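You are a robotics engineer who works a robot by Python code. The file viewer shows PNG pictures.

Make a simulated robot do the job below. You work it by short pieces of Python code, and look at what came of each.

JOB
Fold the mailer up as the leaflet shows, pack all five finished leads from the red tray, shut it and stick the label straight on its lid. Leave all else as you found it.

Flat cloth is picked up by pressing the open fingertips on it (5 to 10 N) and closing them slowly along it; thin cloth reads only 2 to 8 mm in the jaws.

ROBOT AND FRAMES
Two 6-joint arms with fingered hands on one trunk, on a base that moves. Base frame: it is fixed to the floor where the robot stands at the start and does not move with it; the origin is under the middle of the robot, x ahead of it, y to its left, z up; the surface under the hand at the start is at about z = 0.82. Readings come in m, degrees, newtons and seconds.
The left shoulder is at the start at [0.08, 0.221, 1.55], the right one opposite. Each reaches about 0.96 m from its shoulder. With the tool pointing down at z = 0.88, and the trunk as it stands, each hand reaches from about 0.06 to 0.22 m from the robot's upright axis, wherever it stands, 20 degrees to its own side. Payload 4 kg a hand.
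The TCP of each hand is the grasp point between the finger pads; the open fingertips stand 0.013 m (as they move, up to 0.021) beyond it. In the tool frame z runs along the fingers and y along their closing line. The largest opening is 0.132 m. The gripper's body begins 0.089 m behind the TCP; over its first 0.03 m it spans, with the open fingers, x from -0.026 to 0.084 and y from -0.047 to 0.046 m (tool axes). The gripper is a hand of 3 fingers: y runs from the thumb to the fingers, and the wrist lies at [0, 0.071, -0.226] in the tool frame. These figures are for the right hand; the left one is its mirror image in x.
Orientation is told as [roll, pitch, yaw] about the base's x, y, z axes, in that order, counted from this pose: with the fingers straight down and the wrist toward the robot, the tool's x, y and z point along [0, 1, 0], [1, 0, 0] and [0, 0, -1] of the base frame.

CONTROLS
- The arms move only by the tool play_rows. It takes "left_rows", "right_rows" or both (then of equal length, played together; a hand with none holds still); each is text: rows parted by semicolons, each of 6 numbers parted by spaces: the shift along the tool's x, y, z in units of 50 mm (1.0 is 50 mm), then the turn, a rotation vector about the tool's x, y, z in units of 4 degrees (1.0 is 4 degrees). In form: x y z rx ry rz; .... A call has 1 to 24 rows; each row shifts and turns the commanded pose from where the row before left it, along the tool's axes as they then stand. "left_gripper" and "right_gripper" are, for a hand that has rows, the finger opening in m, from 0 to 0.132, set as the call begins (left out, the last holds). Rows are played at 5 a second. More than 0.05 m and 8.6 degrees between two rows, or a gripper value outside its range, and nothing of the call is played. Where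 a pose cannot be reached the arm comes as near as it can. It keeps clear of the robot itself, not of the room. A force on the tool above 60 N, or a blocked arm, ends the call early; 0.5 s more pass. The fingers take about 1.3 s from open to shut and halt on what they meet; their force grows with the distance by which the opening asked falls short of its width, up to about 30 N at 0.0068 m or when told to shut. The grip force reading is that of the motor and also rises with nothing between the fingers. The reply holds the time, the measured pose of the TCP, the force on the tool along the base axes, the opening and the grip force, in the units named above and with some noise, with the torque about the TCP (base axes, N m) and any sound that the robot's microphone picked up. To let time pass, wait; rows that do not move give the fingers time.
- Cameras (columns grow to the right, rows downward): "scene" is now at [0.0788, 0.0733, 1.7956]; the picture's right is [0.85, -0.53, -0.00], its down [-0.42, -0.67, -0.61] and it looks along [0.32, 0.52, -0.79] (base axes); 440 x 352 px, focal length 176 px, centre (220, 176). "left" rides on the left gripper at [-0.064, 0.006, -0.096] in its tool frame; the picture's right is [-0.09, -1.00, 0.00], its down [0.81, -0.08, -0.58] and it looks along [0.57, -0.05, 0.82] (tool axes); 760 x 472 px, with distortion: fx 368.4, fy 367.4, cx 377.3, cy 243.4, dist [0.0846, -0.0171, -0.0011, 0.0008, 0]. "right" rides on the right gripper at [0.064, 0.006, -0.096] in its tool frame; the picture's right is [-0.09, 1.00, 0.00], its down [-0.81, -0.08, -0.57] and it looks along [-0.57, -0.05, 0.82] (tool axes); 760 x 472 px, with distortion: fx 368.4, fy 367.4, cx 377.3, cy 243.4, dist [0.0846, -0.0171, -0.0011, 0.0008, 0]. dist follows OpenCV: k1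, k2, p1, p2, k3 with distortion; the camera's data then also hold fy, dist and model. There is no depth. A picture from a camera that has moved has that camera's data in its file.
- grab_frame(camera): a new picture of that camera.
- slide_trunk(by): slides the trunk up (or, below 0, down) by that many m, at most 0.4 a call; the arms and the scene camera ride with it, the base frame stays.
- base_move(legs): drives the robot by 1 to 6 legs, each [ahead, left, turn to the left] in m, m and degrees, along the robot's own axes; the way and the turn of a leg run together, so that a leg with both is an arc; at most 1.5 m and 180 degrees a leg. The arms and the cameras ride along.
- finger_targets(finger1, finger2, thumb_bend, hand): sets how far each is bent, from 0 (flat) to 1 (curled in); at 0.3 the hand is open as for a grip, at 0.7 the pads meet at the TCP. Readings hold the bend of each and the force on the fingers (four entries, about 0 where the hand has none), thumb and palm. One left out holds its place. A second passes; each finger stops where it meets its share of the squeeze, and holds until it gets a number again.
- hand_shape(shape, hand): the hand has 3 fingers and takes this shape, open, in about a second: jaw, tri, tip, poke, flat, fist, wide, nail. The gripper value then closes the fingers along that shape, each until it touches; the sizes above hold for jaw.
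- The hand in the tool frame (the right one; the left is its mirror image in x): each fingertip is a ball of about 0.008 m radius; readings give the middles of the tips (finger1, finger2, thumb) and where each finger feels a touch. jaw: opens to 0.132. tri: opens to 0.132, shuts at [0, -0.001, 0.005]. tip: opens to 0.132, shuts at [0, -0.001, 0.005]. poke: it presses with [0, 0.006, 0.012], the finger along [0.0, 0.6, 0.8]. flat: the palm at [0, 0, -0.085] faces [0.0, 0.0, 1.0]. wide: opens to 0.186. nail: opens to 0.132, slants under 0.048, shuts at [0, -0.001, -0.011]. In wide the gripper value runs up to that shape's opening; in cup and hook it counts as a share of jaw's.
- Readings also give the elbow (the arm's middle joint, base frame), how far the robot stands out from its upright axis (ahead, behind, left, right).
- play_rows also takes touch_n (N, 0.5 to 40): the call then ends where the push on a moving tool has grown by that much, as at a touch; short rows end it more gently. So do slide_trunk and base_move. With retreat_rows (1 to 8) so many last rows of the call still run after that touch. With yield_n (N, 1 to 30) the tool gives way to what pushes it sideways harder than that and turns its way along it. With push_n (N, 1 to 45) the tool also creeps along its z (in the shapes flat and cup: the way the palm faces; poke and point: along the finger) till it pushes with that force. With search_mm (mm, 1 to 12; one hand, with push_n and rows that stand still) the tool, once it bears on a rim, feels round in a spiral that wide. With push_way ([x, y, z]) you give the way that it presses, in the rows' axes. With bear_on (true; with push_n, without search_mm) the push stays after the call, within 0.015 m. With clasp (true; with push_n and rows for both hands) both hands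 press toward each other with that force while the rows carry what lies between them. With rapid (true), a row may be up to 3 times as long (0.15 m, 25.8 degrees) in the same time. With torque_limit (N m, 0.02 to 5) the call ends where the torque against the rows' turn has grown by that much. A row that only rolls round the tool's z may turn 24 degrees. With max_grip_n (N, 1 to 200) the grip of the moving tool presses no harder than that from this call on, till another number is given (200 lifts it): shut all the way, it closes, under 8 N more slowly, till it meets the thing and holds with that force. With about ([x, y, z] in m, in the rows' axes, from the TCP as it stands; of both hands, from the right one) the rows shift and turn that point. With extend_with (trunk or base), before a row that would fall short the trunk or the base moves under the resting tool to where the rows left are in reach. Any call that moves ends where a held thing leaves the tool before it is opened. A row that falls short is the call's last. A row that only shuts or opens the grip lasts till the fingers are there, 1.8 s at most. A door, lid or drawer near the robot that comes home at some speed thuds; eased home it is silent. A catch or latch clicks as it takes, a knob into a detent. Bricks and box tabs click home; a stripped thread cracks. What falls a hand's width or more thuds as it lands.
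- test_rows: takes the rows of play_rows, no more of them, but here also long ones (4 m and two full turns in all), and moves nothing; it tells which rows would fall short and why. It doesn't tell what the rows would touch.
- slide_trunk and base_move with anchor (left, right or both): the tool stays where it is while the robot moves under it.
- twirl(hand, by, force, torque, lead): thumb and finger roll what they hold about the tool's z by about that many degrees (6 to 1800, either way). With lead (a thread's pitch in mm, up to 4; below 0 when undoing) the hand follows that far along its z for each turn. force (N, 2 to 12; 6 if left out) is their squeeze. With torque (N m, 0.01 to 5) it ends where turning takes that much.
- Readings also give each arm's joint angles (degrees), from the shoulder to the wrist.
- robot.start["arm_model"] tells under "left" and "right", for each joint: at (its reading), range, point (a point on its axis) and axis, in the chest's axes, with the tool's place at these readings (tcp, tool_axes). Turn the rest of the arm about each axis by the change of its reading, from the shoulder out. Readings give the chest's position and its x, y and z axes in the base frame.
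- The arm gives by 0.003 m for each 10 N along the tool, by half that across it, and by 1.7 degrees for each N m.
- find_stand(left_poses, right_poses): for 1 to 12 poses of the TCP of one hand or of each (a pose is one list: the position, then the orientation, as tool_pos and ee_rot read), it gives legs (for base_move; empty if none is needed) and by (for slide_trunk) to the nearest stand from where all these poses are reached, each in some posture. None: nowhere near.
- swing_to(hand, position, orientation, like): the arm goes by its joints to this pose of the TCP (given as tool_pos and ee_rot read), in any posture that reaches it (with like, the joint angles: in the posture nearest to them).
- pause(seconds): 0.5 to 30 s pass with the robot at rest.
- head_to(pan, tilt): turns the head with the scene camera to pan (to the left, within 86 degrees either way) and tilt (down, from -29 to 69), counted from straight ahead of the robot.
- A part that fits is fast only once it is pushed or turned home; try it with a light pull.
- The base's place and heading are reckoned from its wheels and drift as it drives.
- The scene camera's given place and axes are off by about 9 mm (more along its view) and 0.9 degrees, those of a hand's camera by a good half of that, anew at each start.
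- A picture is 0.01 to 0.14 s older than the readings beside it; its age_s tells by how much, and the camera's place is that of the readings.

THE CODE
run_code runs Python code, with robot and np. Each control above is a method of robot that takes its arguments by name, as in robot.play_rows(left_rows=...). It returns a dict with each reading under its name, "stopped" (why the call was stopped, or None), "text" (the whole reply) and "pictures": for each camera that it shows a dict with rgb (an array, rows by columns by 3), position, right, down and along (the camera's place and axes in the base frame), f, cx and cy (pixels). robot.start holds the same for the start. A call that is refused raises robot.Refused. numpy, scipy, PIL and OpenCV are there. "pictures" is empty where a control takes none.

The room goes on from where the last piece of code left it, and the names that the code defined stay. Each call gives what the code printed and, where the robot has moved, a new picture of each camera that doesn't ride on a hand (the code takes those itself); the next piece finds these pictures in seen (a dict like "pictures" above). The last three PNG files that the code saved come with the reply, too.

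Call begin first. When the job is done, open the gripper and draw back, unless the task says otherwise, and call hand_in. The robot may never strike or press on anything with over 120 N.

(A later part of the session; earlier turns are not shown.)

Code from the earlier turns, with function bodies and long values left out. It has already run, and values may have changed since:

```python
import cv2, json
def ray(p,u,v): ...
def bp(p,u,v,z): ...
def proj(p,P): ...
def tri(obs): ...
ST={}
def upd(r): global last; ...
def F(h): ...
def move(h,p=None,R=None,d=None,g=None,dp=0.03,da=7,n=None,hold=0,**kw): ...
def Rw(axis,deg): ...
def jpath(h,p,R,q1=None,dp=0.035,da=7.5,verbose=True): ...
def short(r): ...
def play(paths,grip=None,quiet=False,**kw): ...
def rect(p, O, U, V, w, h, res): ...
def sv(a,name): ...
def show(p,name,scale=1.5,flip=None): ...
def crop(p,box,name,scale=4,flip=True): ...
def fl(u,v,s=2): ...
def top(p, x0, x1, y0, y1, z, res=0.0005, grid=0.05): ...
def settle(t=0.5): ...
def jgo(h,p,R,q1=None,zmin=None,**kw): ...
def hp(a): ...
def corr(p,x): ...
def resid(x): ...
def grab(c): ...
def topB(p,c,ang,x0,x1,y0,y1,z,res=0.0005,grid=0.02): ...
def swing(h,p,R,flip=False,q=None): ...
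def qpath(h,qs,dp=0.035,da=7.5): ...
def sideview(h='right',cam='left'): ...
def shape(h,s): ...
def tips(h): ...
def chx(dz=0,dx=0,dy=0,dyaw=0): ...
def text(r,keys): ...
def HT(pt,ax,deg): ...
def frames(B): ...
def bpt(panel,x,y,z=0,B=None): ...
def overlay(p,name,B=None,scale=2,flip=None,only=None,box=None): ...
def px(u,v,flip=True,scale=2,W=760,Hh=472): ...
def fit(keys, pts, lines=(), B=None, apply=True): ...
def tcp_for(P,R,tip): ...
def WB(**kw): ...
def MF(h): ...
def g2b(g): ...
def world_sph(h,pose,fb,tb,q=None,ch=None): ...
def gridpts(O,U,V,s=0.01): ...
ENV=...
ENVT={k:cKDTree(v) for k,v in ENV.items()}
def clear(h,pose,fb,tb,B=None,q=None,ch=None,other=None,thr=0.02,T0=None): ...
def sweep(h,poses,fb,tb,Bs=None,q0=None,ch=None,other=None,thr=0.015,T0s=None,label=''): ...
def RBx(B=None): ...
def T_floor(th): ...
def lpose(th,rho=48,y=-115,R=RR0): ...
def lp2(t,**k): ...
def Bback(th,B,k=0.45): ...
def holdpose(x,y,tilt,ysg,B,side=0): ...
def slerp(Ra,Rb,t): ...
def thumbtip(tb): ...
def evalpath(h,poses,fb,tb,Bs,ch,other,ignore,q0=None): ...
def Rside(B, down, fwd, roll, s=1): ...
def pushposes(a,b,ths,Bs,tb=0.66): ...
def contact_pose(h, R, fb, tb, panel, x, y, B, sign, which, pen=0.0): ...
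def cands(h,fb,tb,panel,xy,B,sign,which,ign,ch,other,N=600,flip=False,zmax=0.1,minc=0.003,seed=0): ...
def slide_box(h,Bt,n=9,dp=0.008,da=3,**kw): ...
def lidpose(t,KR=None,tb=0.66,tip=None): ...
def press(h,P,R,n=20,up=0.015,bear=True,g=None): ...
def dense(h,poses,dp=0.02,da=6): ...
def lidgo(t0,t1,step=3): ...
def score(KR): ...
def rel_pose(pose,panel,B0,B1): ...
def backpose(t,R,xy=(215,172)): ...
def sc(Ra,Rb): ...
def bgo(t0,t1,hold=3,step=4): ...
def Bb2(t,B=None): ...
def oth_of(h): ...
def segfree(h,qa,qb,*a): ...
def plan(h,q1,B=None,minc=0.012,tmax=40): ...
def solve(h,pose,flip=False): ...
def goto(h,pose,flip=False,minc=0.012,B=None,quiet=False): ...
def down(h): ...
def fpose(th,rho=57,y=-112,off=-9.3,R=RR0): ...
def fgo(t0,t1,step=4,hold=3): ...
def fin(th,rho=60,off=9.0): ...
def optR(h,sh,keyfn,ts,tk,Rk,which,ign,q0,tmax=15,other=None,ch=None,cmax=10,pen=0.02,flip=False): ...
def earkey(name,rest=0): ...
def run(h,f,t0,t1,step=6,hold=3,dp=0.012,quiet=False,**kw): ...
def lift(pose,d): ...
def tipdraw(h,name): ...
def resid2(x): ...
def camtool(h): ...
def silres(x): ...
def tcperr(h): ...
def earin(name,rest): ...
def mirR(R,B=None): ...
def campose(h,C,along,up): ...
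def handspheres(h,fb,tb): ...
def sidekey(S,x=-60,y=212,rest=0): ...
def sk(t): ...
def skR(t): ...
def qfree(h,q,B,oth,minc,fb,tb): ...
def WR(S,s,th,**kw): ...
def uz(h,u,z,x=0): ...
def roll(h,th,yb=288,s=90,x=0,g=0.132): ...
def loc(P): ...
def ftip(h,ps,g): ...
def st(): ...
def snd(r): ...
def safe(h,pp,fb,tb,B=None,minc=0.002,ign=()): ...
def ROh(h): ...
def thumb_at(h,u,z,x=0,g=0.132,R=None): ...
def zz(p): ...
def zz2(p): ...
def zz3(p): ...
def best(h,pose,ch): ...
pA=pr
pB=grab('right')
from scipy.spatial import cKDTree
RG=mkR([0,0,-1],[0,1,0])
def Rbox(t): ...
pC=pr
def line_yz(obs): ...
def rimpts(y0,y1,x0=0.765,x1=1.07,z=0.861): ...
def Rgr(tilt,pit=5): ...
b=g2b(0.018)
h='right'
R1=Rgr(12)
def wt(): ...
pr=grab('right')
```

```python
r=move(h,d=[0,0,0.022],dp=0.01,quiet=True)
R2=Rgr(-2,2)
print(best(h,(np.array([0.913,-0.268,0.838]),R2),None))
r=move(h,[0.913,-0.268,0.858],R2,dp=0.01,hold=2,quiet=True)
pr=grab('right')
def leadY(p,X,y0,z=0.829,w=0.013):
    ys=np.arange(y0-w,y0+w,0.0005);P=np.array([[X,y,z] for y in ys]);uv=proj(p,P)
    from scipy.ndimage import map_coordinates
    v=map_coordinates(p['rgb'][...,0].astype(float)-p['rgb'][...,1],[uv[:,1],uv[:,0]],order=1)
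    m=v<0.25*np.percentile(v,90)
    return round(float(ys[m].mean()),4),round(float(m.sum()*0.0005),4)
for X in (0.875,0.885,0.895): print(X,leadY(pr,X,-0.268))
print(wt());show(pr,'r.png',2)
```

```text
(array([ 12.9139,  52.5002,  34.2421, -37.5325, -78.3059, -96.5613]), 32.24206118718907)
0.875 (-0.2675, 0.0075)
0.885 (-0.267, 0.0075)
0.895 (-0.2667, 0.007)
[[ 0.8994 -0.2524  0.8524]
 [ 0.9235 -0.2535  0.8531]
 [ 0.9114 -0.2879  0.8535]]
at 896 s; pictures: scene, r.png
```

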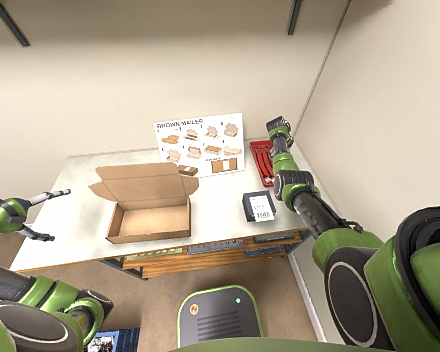

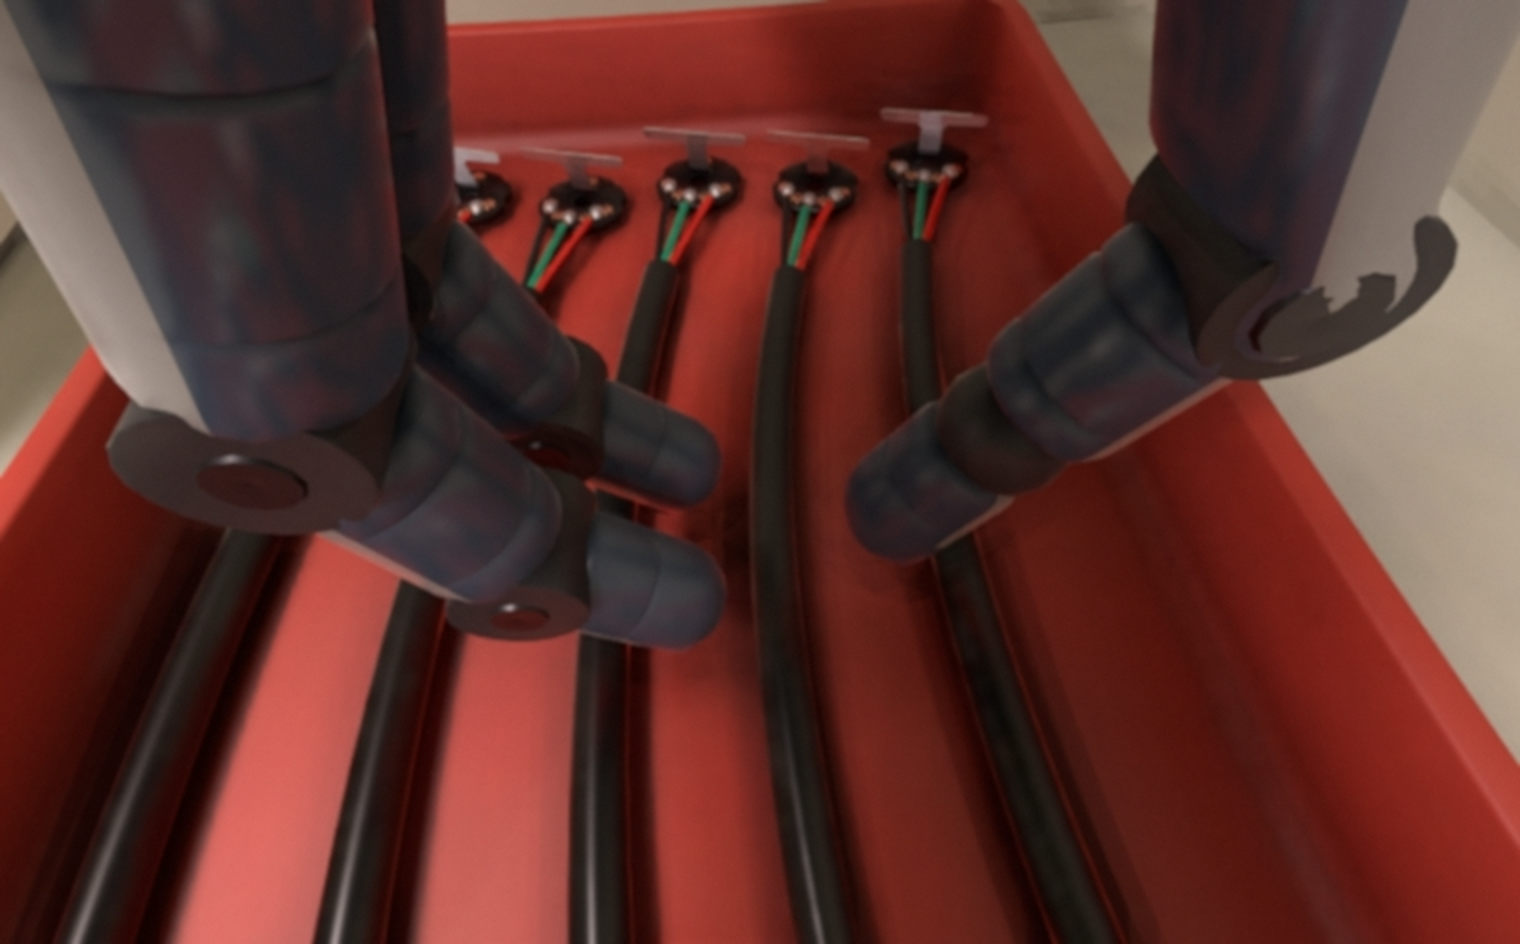

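```python
r=move(h,[0.913,-0.266,0.833],R2,dp=0.003,touch_n=1.5,quiet=True)
print(wt(),last['right_touch'],last['right_finger forces'])
r=move(h,g=0.0,hold=7,push_n=1.5,max_grip_n=8)
print(wt(),last['right_touch'])
PG=ST[h]
r=move(h,d=[0,0,0.024],dp=0.006,hold=2)
pr=grab('right');show(pr,'r.png',2)
```

```text
!! stopped in row 9 (right hand): the force on the tool changed by as much as was asked; the commanded pose now lies on the row's line, as far along as the tool got
[[ 0.9044 -0.2494  0.8348]
 [ 0.9285 -0.2505  0.8354]
 [ 0.9164 -0.285   0.8359]] [None, None, [0.0045, -0.0201, 0.0143]] [0.1, 0.0, 0.1, 0.1, 1.3, 0.1]
right p [ 0.9162 -0.2667  0.8401] rpy [-1.8 -1.7 90.1] F [-0.1 -0.6  2.2] gap 0.0 gf 5.1 ff [1.9, 2.8, 0.1, 0.1, 4.4, 0.1] q [13.0, 51.8, 0.0, 36.2, -37.5, -79.3, -97.4]
[[ 0.9041 -0.2561  0.8347]
 [ 0.9284 -0.2577  0.8354]
 [ 0.9168 -0.2747  0.8356]] [[0.0117, 0.0048, 0.0087], [-0.0106, 0.0036, 0.009], [-0.0002, -0.0024, 0.0084]]
right p [ 0.9118 -0.2659  0.8632] rpy [-1.8 -1.7 90.1] F [ 0.2 -0.3 -0.6] gap 0.0 gf 8.3 ff [0.0, 0.0, 0.0, 0.0, 0.0, 0.0] q [13.0, 50.3, 0.0, 42.8, -37.0, -83.4, -100.5]
at 903 s; pictures: scene, r.png
```

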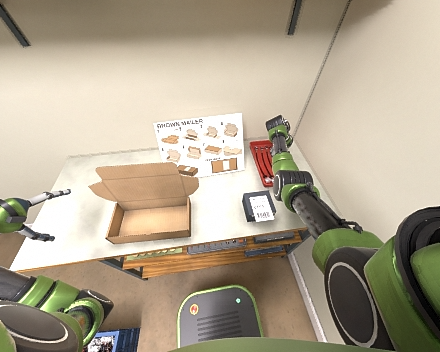

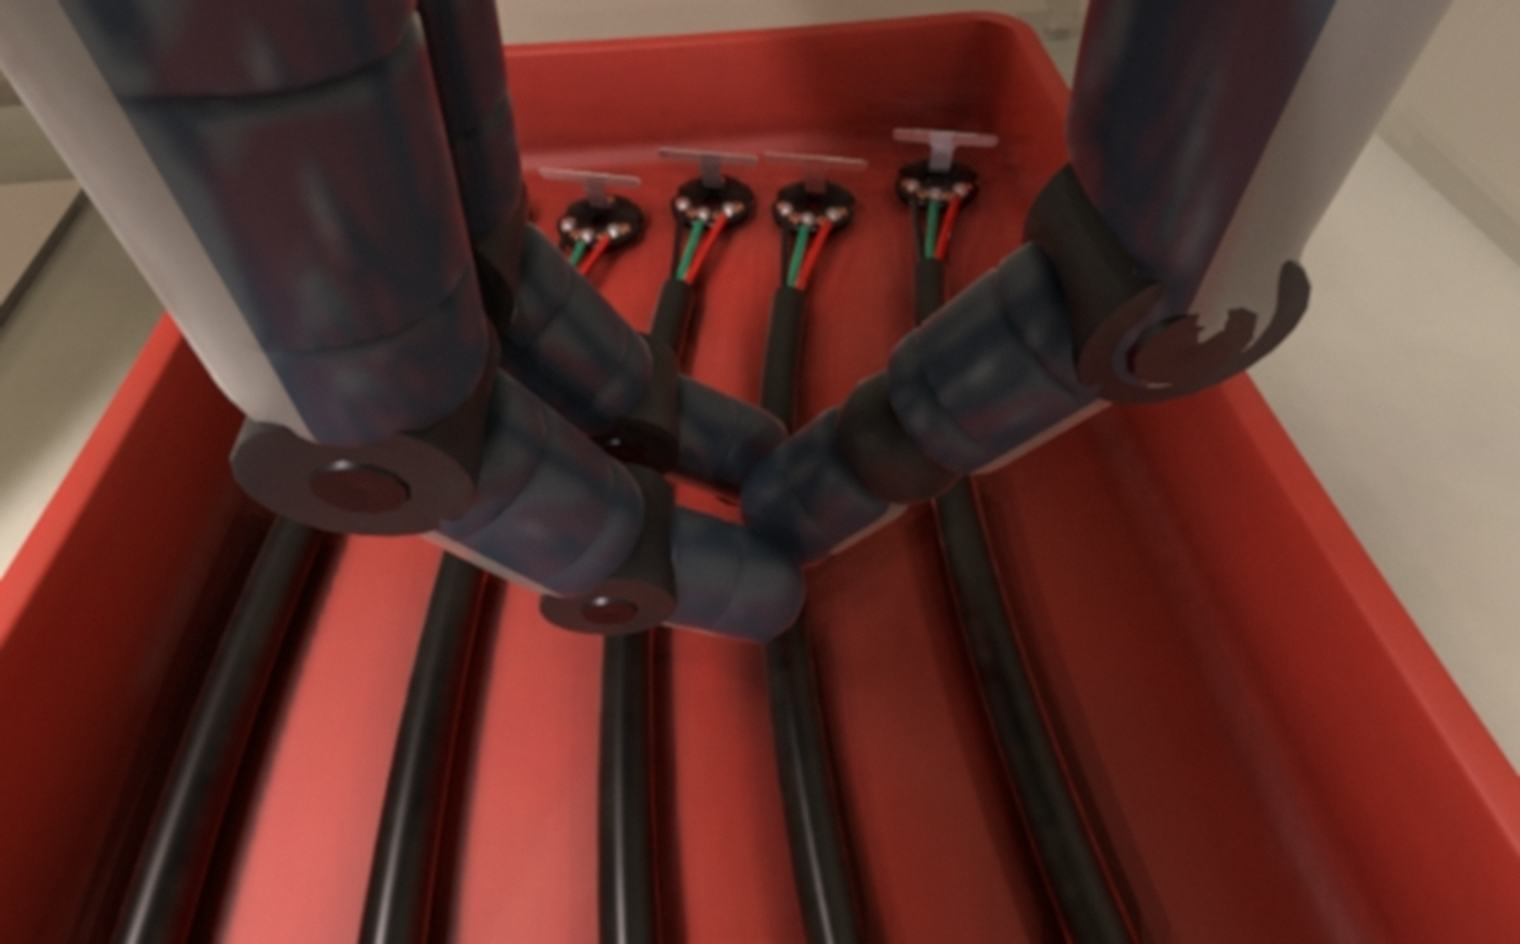

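```python
r=move(h,[0.913,-0.266,0.91],R2,dp=0.02,g=0.03,quiet=True)
r=move(h,hold=1,g=0.132,quiet=True,max_grip_n=200)
shape(h,'nail')
r=move(h,hold=5,g=0.018,quiet=True);print(tips(h),last['right_finger_gap'],last['right_bend'])
pr=grab('right');show(pr,'r.png',2)
```

```text
[[ 0.0121  0.0168 -0.0114]
 [-0.0117  0.0178 -0.0118]
 [-0.0002 -0.0177 -0.0119]] 0.0175 [0.7, 0.71, 0.5]
at 910 s; pictures: scene, r.png
```

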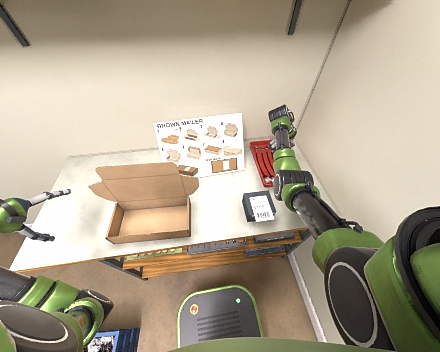

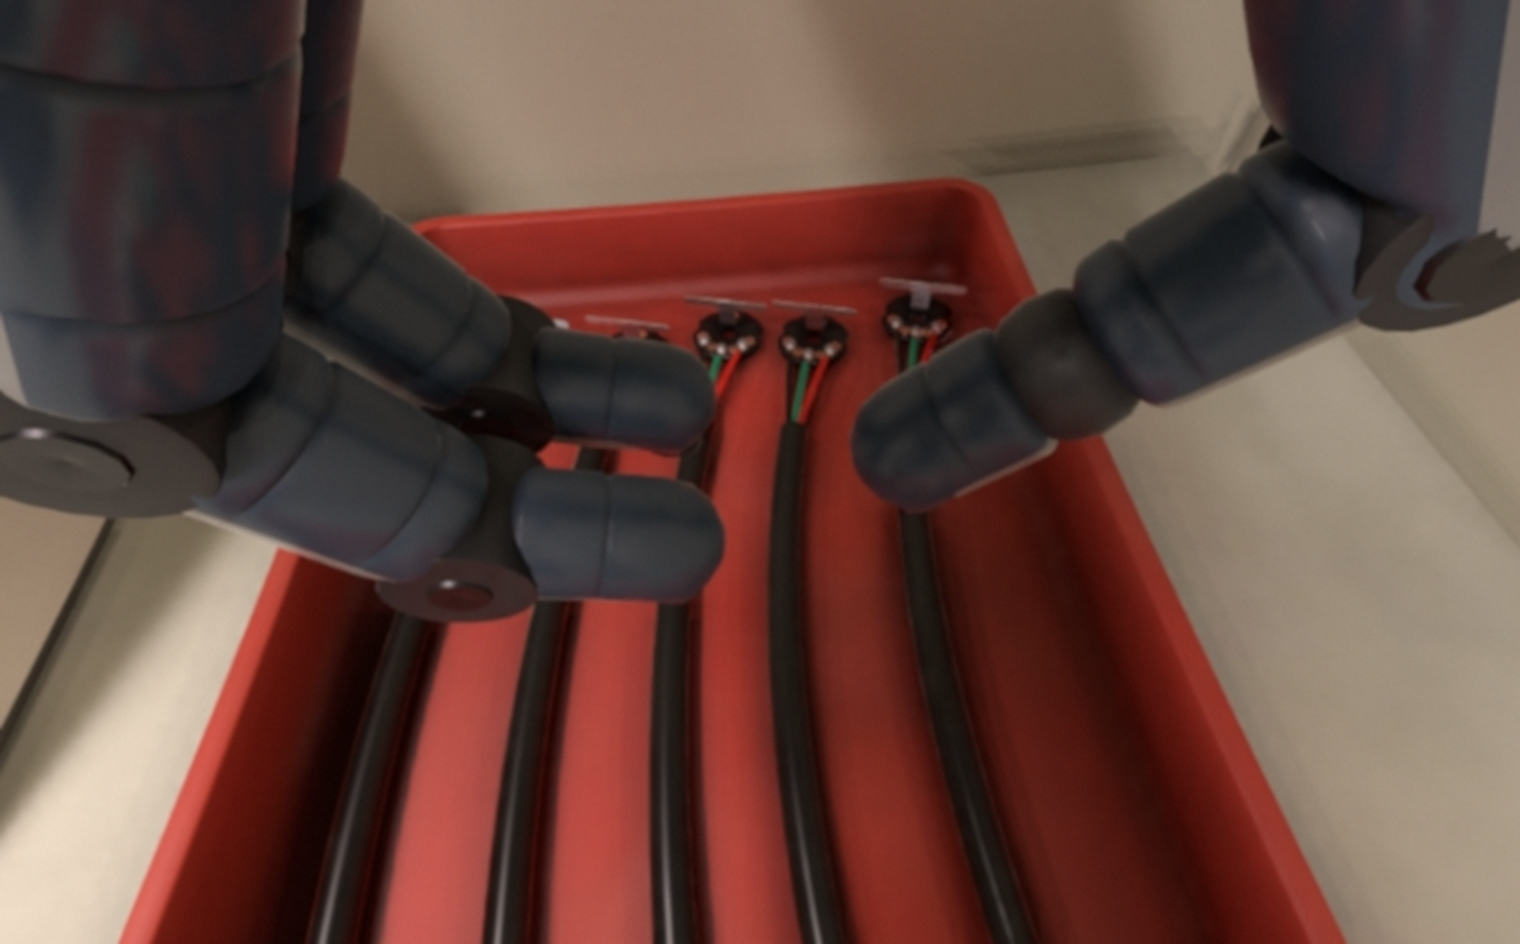

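```python
RN=Rgr(0,1.5)
r=move(h,[0.913,-0.265,0.842],RN,dp=0.015,hold=2,quiet=True)
pr=grab('right');y=leadY(pr,0.89,-0.266)[0];T=wt();print(y,T)
cy=((T[0,1]+T[1,1])/2+T[2,1])/2
r=move(h,d=[0,y-cy,-0.028],dp=0.003,touch_n=1.5,quiet=True)
r=move(h,hold=4,push_n=3,quiet=True)
print(wt(),last['right_touch'],last['right_finger forces'])
r=move(h,g=0.0,hold=9,push_n=3,max_grip_n=5)
print(wt(),last['right_touch'])
PG=ST[h]
r=move(h,d=[0,0,0.024],dp=0.008,hold=2)
pr=grab('right');show(pr,'r.png',2)
```

```text
-0.264 [[ 0.901  -0.2491  0.8537]
 [ 0.9248 -0.2483  0.8548]
 [ 0.913  -0.2837  0.8544]]
!! stopped in row 8 (right hand): the force on the tool changed by as much as was asked; the commanded pose now lies on the row's line, as far along as the tool got
[[ 0.902  -0.2483  0.8387]
 [ 0.9258 -0.2475  0.8397]
 [ 0.914  -0.2829  0.8393]] [[0.0125, 0.0278, -0.0062], None, None] [2.6, 0.0, 0.0, 0.0, 0.1, 0.1]
right p [ 0.9149 -0.2654  0.8249] rpy [-1.6 -0.4 89.6] F [ 0.4 -0.   2.5] gap 0.0002 gf 5.2 ff [3.9, 2.4, 0.1, 0.1, 4.7, 0.0] q [12.4, 53.0, 0.0, 31.1, -39.6, -76.8, -94.0]
[[ 0.9023 -0.2561  0.8352]
 [ 0.9274 -0.2571  0.8361]
 [ 0.9144 -0.2741  0.8372]] [[0.0097, 0.012, -0.0041], [-0.0064, 0.0035, -0.0026], [-0.0012, -0.0037, -0.0046]]
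right p [ 0.915  -0.2654  0.8479] rpy [-1.5 -0.4 89.6] F [-0.6 -0.7 -0.1] gap 0.0 gf 4.9 ff [0.1, 0.0, 0.0, 0.0, 0.0, 0.0] q [12.3, 51.5, 0.0, 37.9, -39.0, -81.0, -97.3]
at 920 s; pictures: scene, r.png
```

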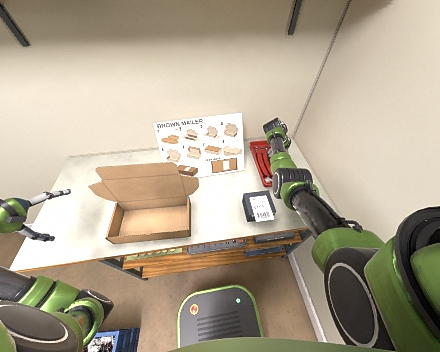

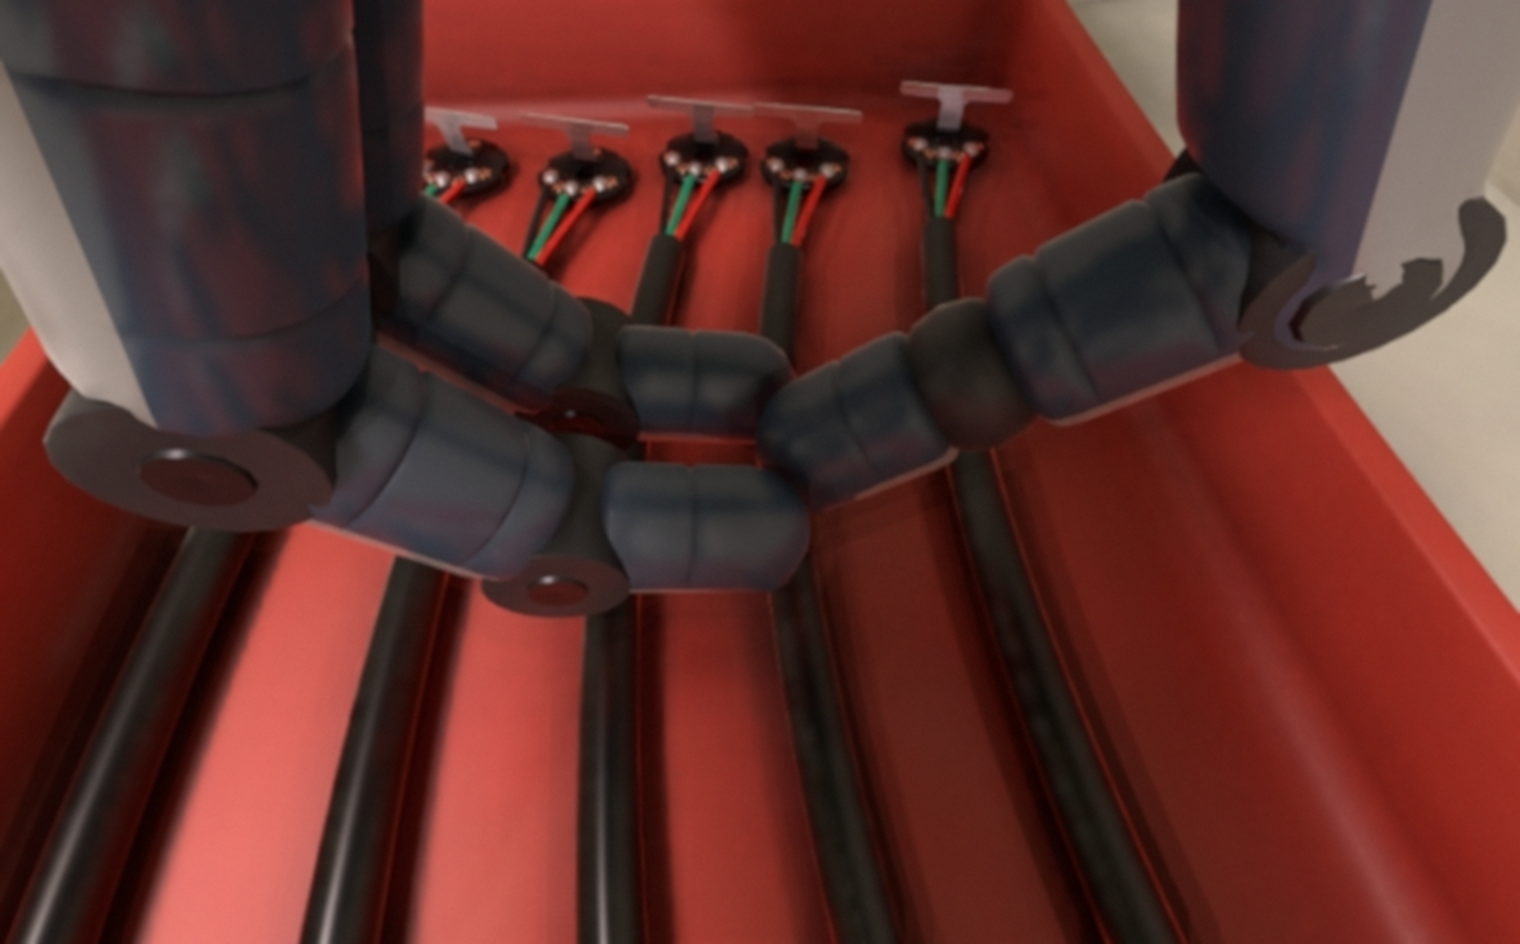

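```python
r=move(h,[0.86,-0.245,0.93],Rgr(0,2),dp=0.03,g=0.132,quiet=True,max_grip_n=200)
VIEW=(np.array([0.808,-0.243,0.95]),Rgr(0,2))
print(best(h,VIEW,None))
r=move(h,*VIEW,hold=2,quiet=True)
pr=grab('right');sv(np.hstack([top(pr,0.75,1.08,-0.37,-0.13,0.829,res=0.0004),top(pB,0.75,1.08,-0.37,-0.13,0.829,res=0.0004)]),'t.png')
```

```text
(array([  12.1006,   33.2752,   88.1792,  -40.4545, -105.4696, -117.7108]), 9.530402056893607)
at 922 s; pictures: scene, t.png
```

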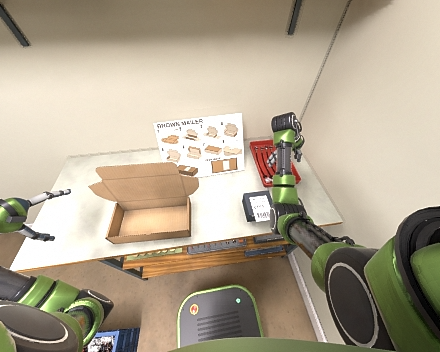

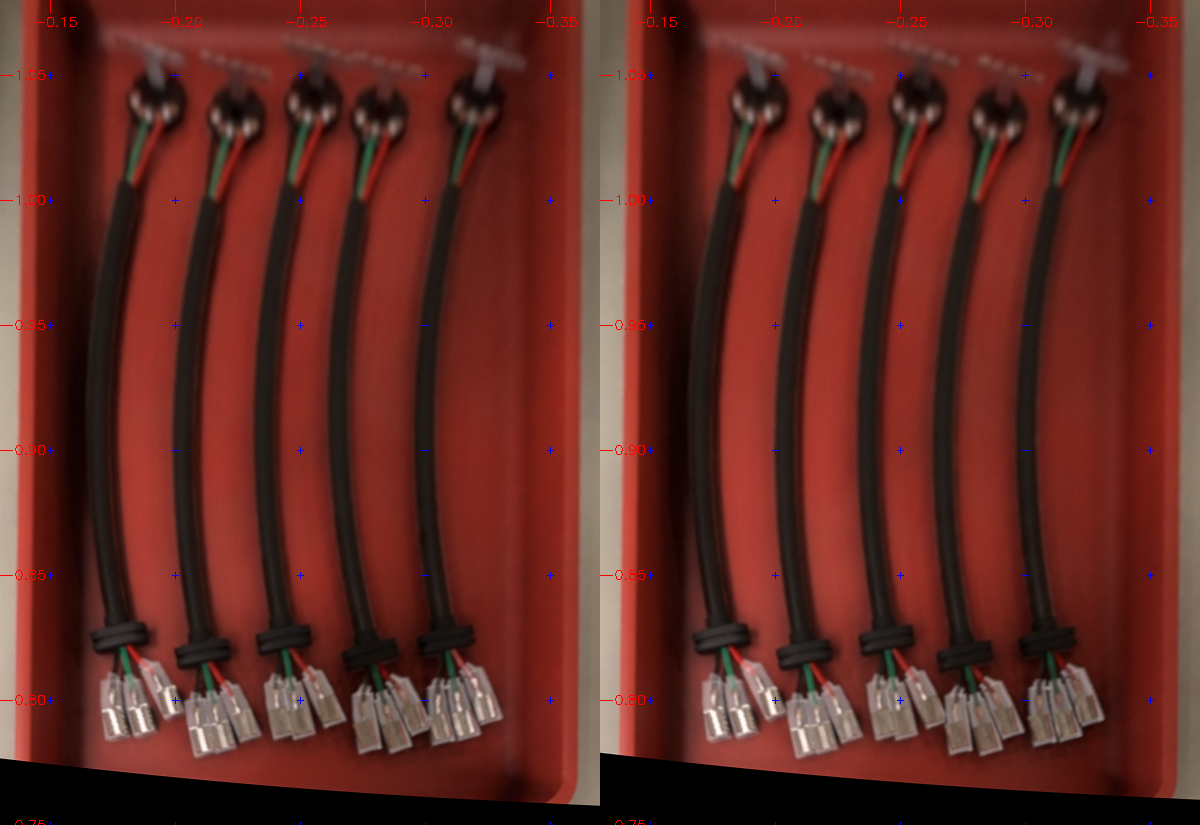

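```python
shape(h,'jaw')
r=move(h,[0.90,-0.268,0.89],R2,g=0.018,hold=2,quiet=True)
r=move(h,[0.917,-0.268,0.856],R2,dp=0.015,hold=2,quiet=True)
def cen(): 
    T=wt();return (T[0]+T[1])/4+T[2]/2
print(cen())
r=move(h,d=[0.917-cen()[0],-0.268-cen()[1],-0.024],dp=0.003,touch_n=1.2,quiet=True);print(wt(),last['right_finger forces'])
r=move(h,d=[0,0,0.0015],n=1,quiet=True);z0=ST[h][0][2]
r=move(h,[0.917,-0.259,z0],R2,dp=0.003,hold=1,touch_n=4,quiet=True);print(wt(),F(h),last['right_finger forces'])
r=move(h,[0.917,-0.278,z0],R2,dp=0.003,hold=1,touch_n=4,quiet=True);print(wt(),F(h),last['right_finger forces'])
r=move(h,[0.917,-0.273,z0+0.003],R2,n=1,quiet=True)
r=move(h,[0.917,-0.271,0.90],R2,dp=0.02,hold=1,quiet=True)
pr=grab('right');sv(top(pr,0.83,1.08,-0.37,-0.13,0.829,res=0.0003),'t.png')
```

```text
[ 0.9177 -0.2682  0.8533]
!! stopped in row 9 (right hand): the force on the tool changed by as much as was asked; the commanded pose now lies on the row's line, as far along as the tool got
[[ 0.9051 -0.2511  0.8354]
 [ 0.9284 -0.2501  0.8368]
 [ 0.917  -0.2858  0.8356]] [0.0, 0.0, 0.0, 0.1, 0.7, 0.0]
[[ 0.9016 -0.2419  0.8366]
 [ 0.9259 -0.242   0.8374]
 [ 0.9133 -0.2762  0.8366]] [-0.0134 -0.4121  1.8   ] [1.2, 0.6, 0.0, 0.0, 0.2, 0.0]
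[[ 0.9066 -0.2577  0.8359]
 [ 0.9304 -0.2578  0.8376]
 [ 0.9184 -0.2931  0.8364]] [0.6447 1.1681 0.6   ] [0.6, 0.1, 0.0, 0.0, 0.7, 0.0]
at 934 s; pictures: scene, t.png
```

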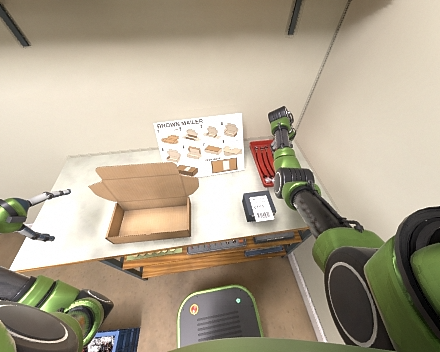

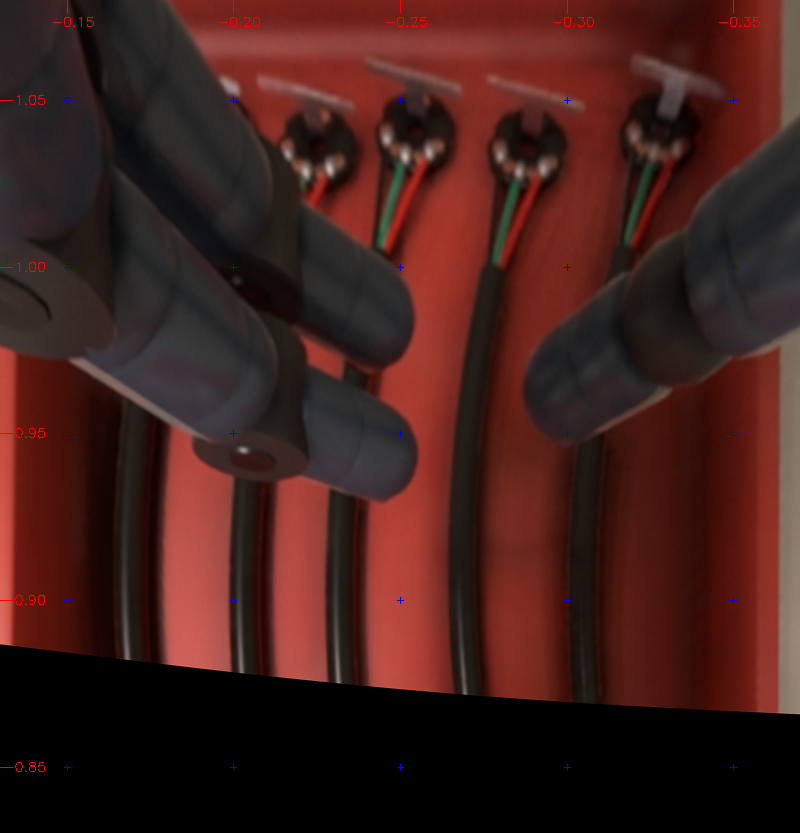

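```python
r=move(h,[0.917,-0.268,0.91],Rgr(0,0.5),g=0.132,hold=2,quiet=True)
shape(h,'nail')
def land(X,Y,g=0.016,R=None):
    R=Rgr(0,0.5) if R is None else R
    r=move(h,[X,Y,0.87],R,g=g,dp=0.02,hold=4,quiet=True)
    r=move(h,[X,Y,0.838],R,dp=0.012,hold=2,quiet=True)
    p=grab('right');y=leadY(p,X-0.022,Y)[0];c=cen();print('lead',y,'tips',c)
    r=move(h,d=[X-c[0],y-c[1],-0.024],dp=0.003,touch_n=1.5,quiet=True)
    r=move(h,hold=6,push_n=3,quiet=True)
    print(wt(),last['right_touch'],last['right_finger forces'],F(h))
land(0.917,-0.268)
pr=grab('right');show(pr,'r.png',2)
```

```text
lead -0.2692 tips [ 0.9195 -0.2696  0.8478]
!! stopped in row 7 (right hand): the force on the tool changed by as much as was asked; the commanded pose now lies on the row's line, as far along as the tool got
[[ 0.9069 -0.2505  0.8368]
 [ 0.9303 -0.251   0.8351]
 [ 0.9181 -0.2838  0.8377]] [[0.0121, 0.0329, -0.0085], [-0.0116, 0.032, -0.0067], None] [0.5, 2.4, 0.0, 0.0, 0.0, 0.0] [-0.3288 -1.1541  2.8   ]
at 942 s; pictures: scene, r.png
```

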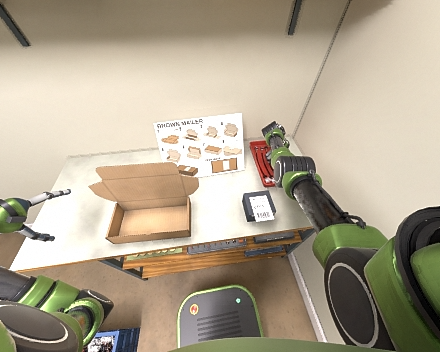

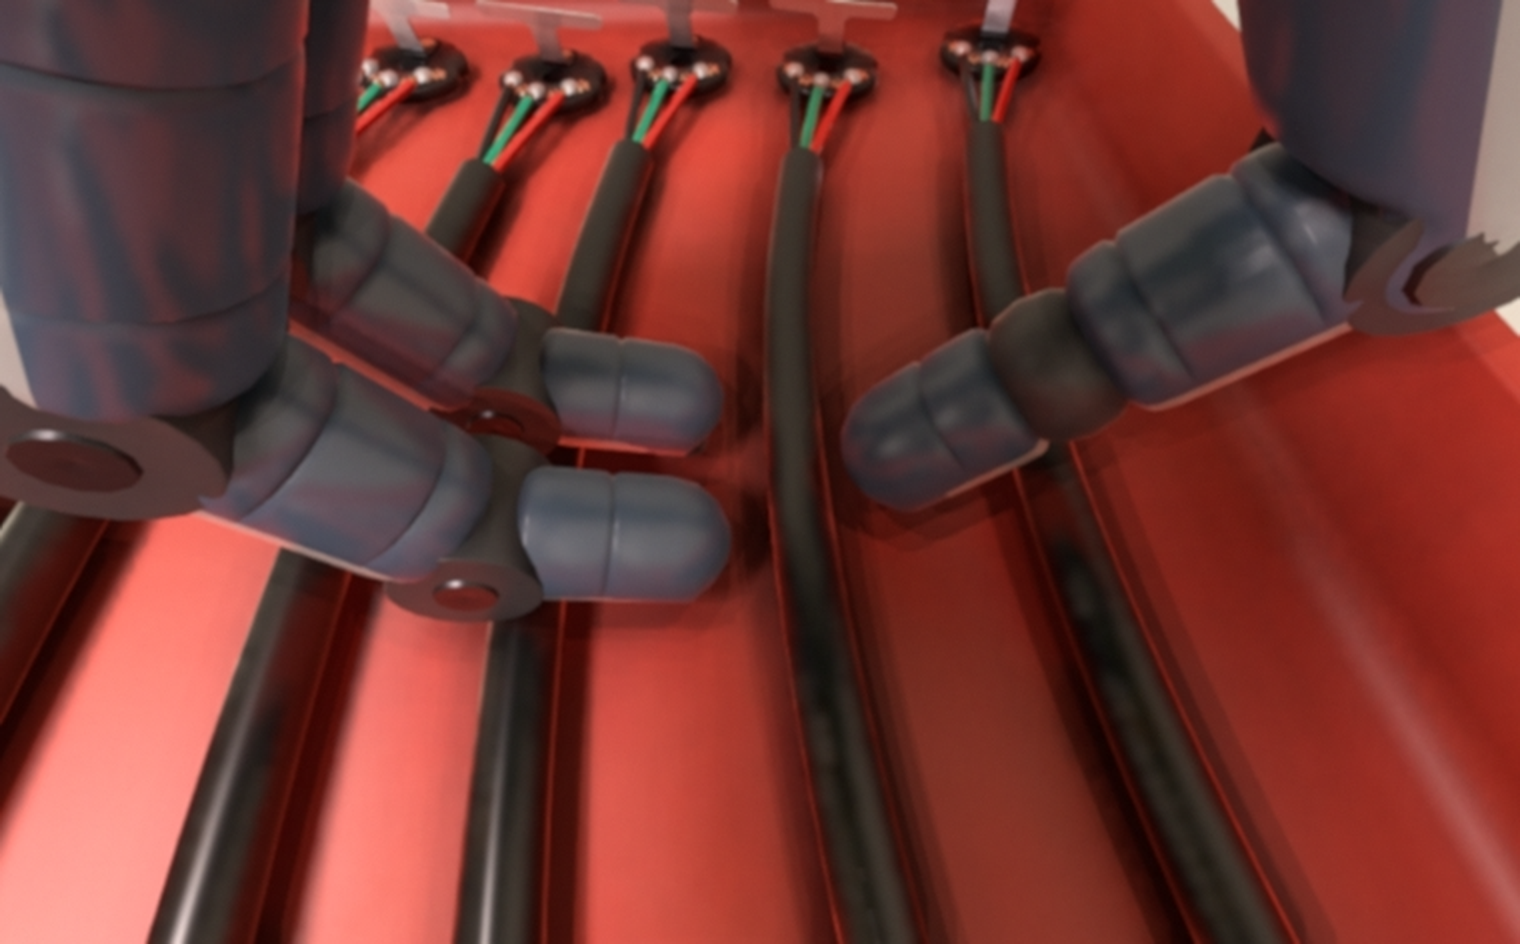

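```python
r=move(h,d=[0,-0.002,0.003],n=1,hold=3,g=0.0115,quiet=True);print(wt())
r=move(h,d=[0,-0.001,0],n=1,hold=8,push_n=3,quiet=True)
print(wt(),last['right_touch'],last['right_finger forces'],F(h),ST[h][0])
pr=grab('right');show(pr,'r.png',2)
```

```text
[[ 0.9062 -0.2535  0.8372]
 [ 0.9296 -0.2541  0.8371]
 [ 0.9177 -0.2821  0.8391]]
[[ 0.9064 -0.2571  0.8367]
 [ 0.9294 -0.2562  0.8377]
 [ 0.9172 -0.2854  0.837 ]] [[0.0127, 0.0363, -0.0086], [-0.0121, 0.0358, -0.0077], None] [1.0, 1.5, 0.0, 0.0, 0.0, 0.0] [0.851  0.7974 3.    ] [ 0.9176 -0.2708  0.8256]
at 946 s; pictures: scene, r.png
```

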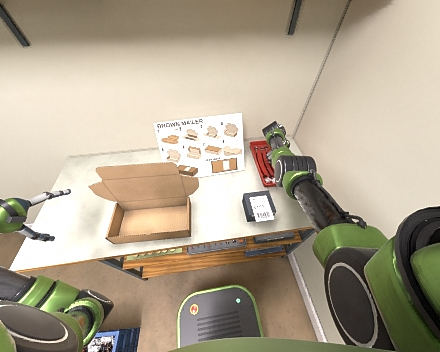

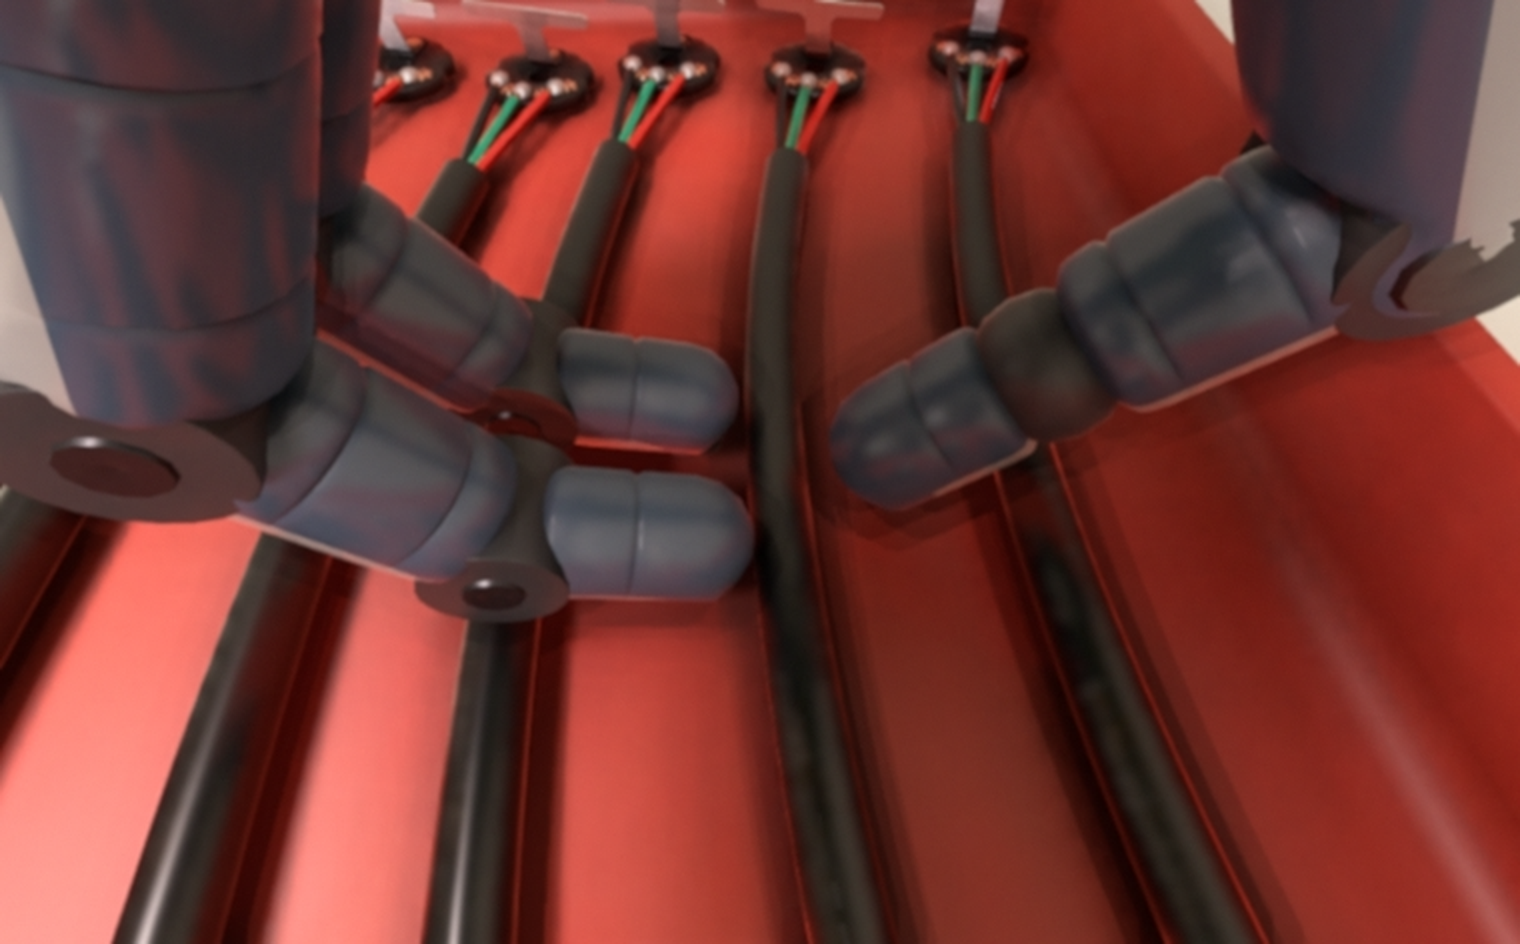

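```python
r=move(h,[0.917,-0.268,0.91],Rgr(0,0.5),dp=0.015,quiet=True)
r=move(h,g=0.132,hold=1,quiet=True)
ims=[]
for s in ('tip','tri'):
    shape(h,s)
    r=move(h,g=0.012,hold=6,quiet=True);print(s,tips(h),last['right_bend'])
    p=grab('right');ims.append(p['rgb'][::-1,::-1][100:380].astype(np.uint8))
    r=move(h,g=0.132,hold=1,quiet=True)
sv(cv2.resize(np.vstack(ims),None,fx=1.8,fy=1.8),'z.png')
```

```text
tip [[ 0.012   0.014   0.0037]
 [-0.0122  0.0141  0.0053]
 [-0.0005 -0.0151  0.0043]] [0.66, 0.67, 0.66]
tri [[ 0.0119  0.0138  0.0055]
 [-0.0124  0.0138  0.005 ]
 [ 0.0003 -0.0144  0.0045]] [0.66, 0.67, 0.67]
at 961 s; pictures: scene, z.png
```

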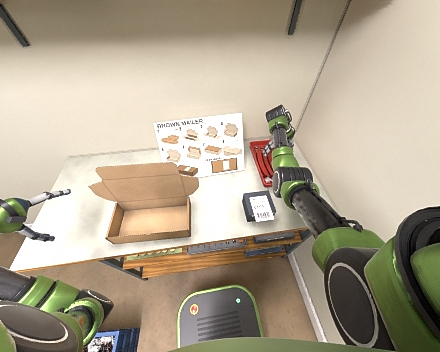

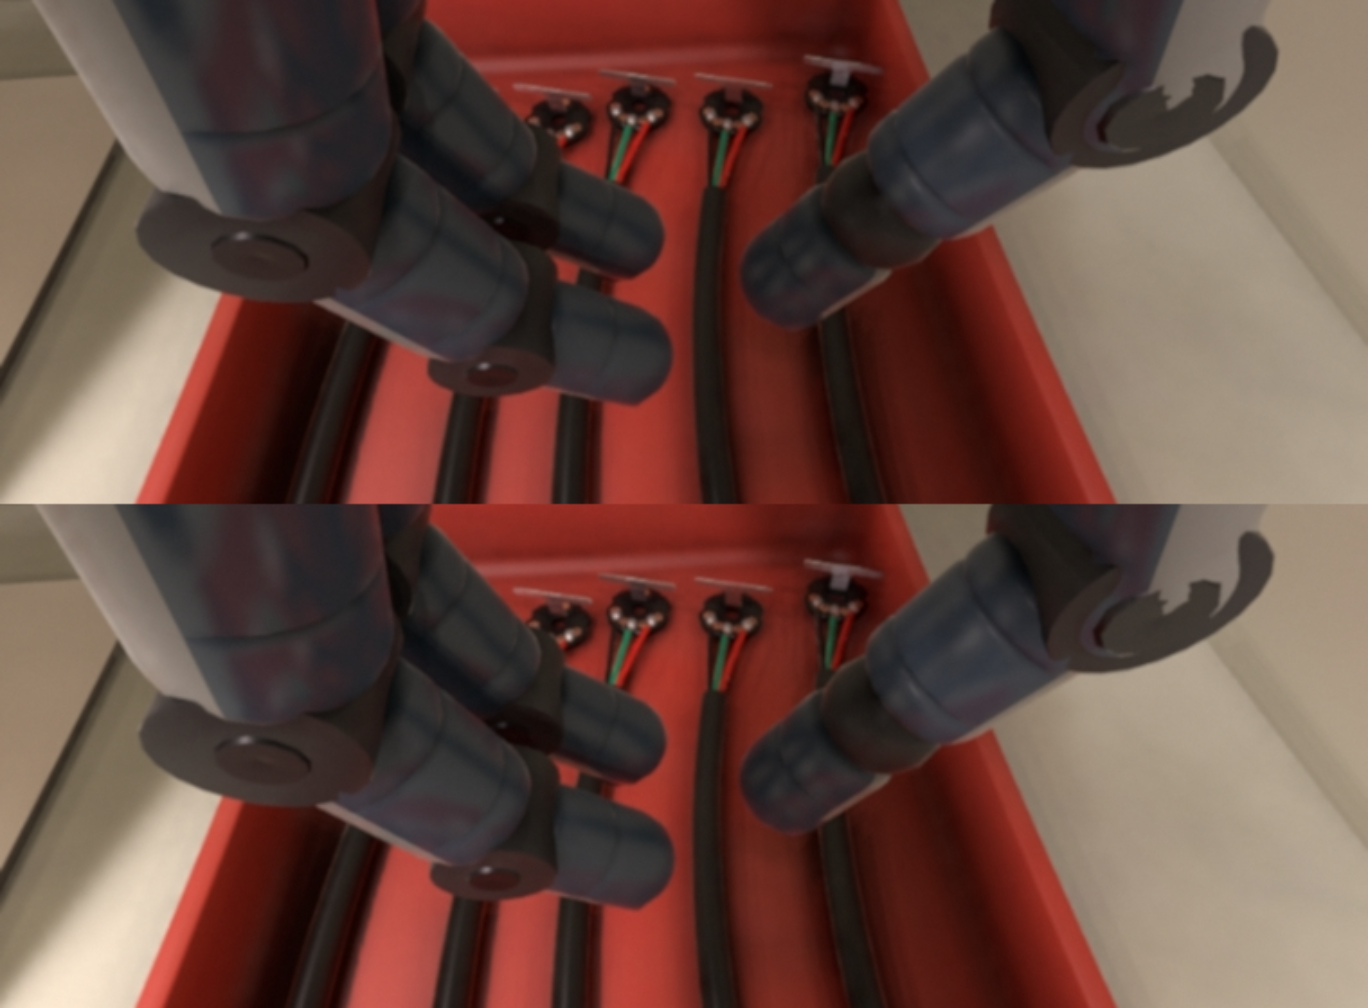

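```python
shape(h,'jaw')
r=move(h,[0.917,-0.268,0.88],R2,g=0.018,hold=4,quiet=True)
r=move(h,[0.917,-0.269,0.856],R2,dp=0.015,hold=2,quiet=True)
r=move(h,d=[0.917-cen()[0],-0.269-cen()[1],-0.024],dp=0.003,touch_n=1.2,quiet=True);print(wt(),last['right_finger forces'])
r=move(h,d=[0,0,0.001],n=1,quiet=True);z0=ST[h][0][2]
for g in (0.03,0.042,0.052):
    r=move(h,[0.917,-0.268,z0],R2,n=1,hold=1,g=g,quiet=True,max_grip_n=200);print(wt()[:,1],F(h),last['right_finger forces'])
r=move(h,hold=2,g=0.04,quiet=True)
r=move(h,[0.917,-0.268,0.91],Rgr(0,0.5),dp=0.02,hold=1,quiet=True)
r=move(h,g=0.132,hold=1,quiet=True)
pr=grab('right');sv(top(pr,0.83,1.08,-0.37,-0.13,0.829,res=0.0003),'t.png')
```

```text
!! stopped in row 8 (right hand): the force on the tool changed by as much as was asked; the commanded pose now lies on the row's line, as far along as the tool got
[[ 0.9059 -0.2508  0.8323]
 [ 0.9304 -0.251   0.834 ]
 [ 0.918  -0.2854  0.8333]] [0.0, 0.0, 0.1, 0.0, 0.5, 0.1]
[-0.2478 -0.2482 -0.2944] [ 0.9891 -0.1778  0.2   ] [0.0, 0.0, 0.0, 0.1, 0.0, 0.0]
[-0.24   -0.2386 -0.2981] [ 0.4261 -0.3293  0.1   ] [0.2, 0.1, 0.1, 0.0, 0.1, 0.0]
[-0.2329 -0.2319 -0.2989] [ 0.2751 -0.4943  3.7   ] [2.1, 0.4, 0.0, 0.0, 0.8, 0.0]
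at 974 s; pictures: scene, t.png
```

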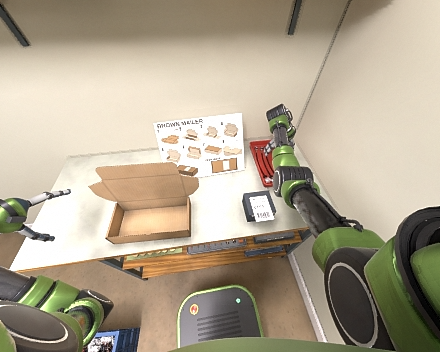

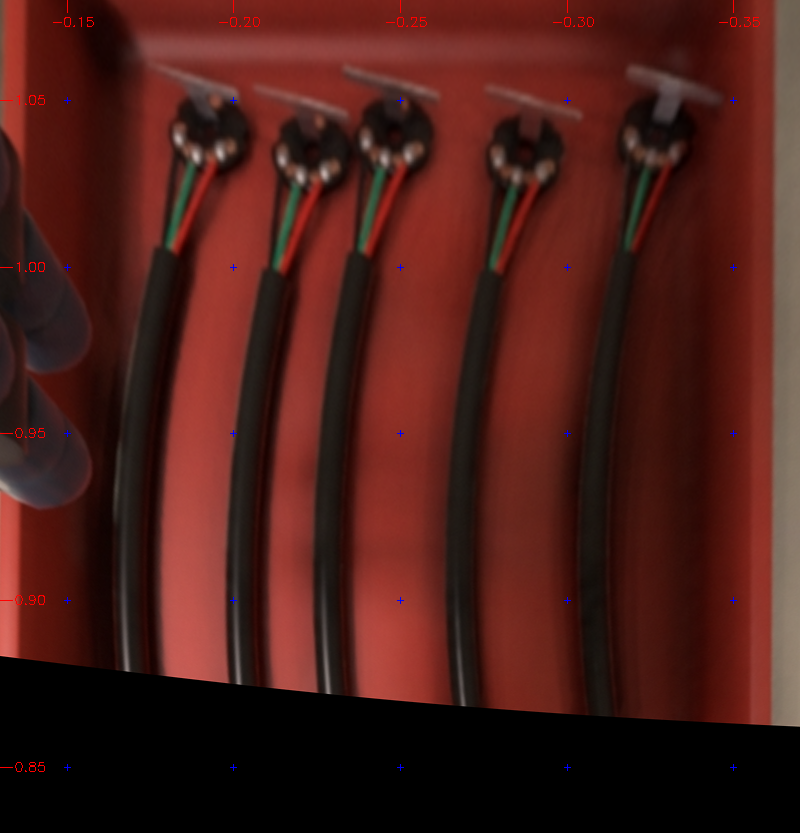

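```python
shape(h,'nail')
land(0.917,-0.268,g=0.014)
r=move(h,d=[0,-0.004,0],n=2,hold=6,push_n=3,quiet=True)
print(wt(),last['right_touch'],last['right_finger forces'],F(h),ST[h][0])
pr=grab('right');show(pr,'r.png',2)
```

```text
lead -0.2685 tips [ 0.9167 -0.27    0.848 ]
!! stopped in row 6 (right hand): the force on the tool changed by as much as was asked; the commanded pose now lies on the row's line, as far along as the tool got
[[ 0.9063 -0.253   0.8366]
 [ 0.9298 -0.2535  0.8367]
 [ 0.9177 -0.2838  0.8375]] [[0.0118, 0.037, -0.0084], [-0.011, 0.0372, -0.0082], None] [1.9, 1.0, 0.0, 0.0, 0.1, 0.1] [0.3014 1.0579 3.4   ]
[[ 0.9059 -0.2567  0.8346]
 [ 0.9294 -0.2572  0.8347]
 [ 0.9172 -0.2875  0.8355]] [[0.0128, 0.0394, -0.009], [-0.0127, 0.0395, -0.0089], None] [1.0, 2.9, 0.0, 0.0, 0.0, 0.0] [-1.0847 -0.5228  3.9   ] [ 0.9176 -0.2715  0.8232]
at 983 s; pictures: scene, r.png
```

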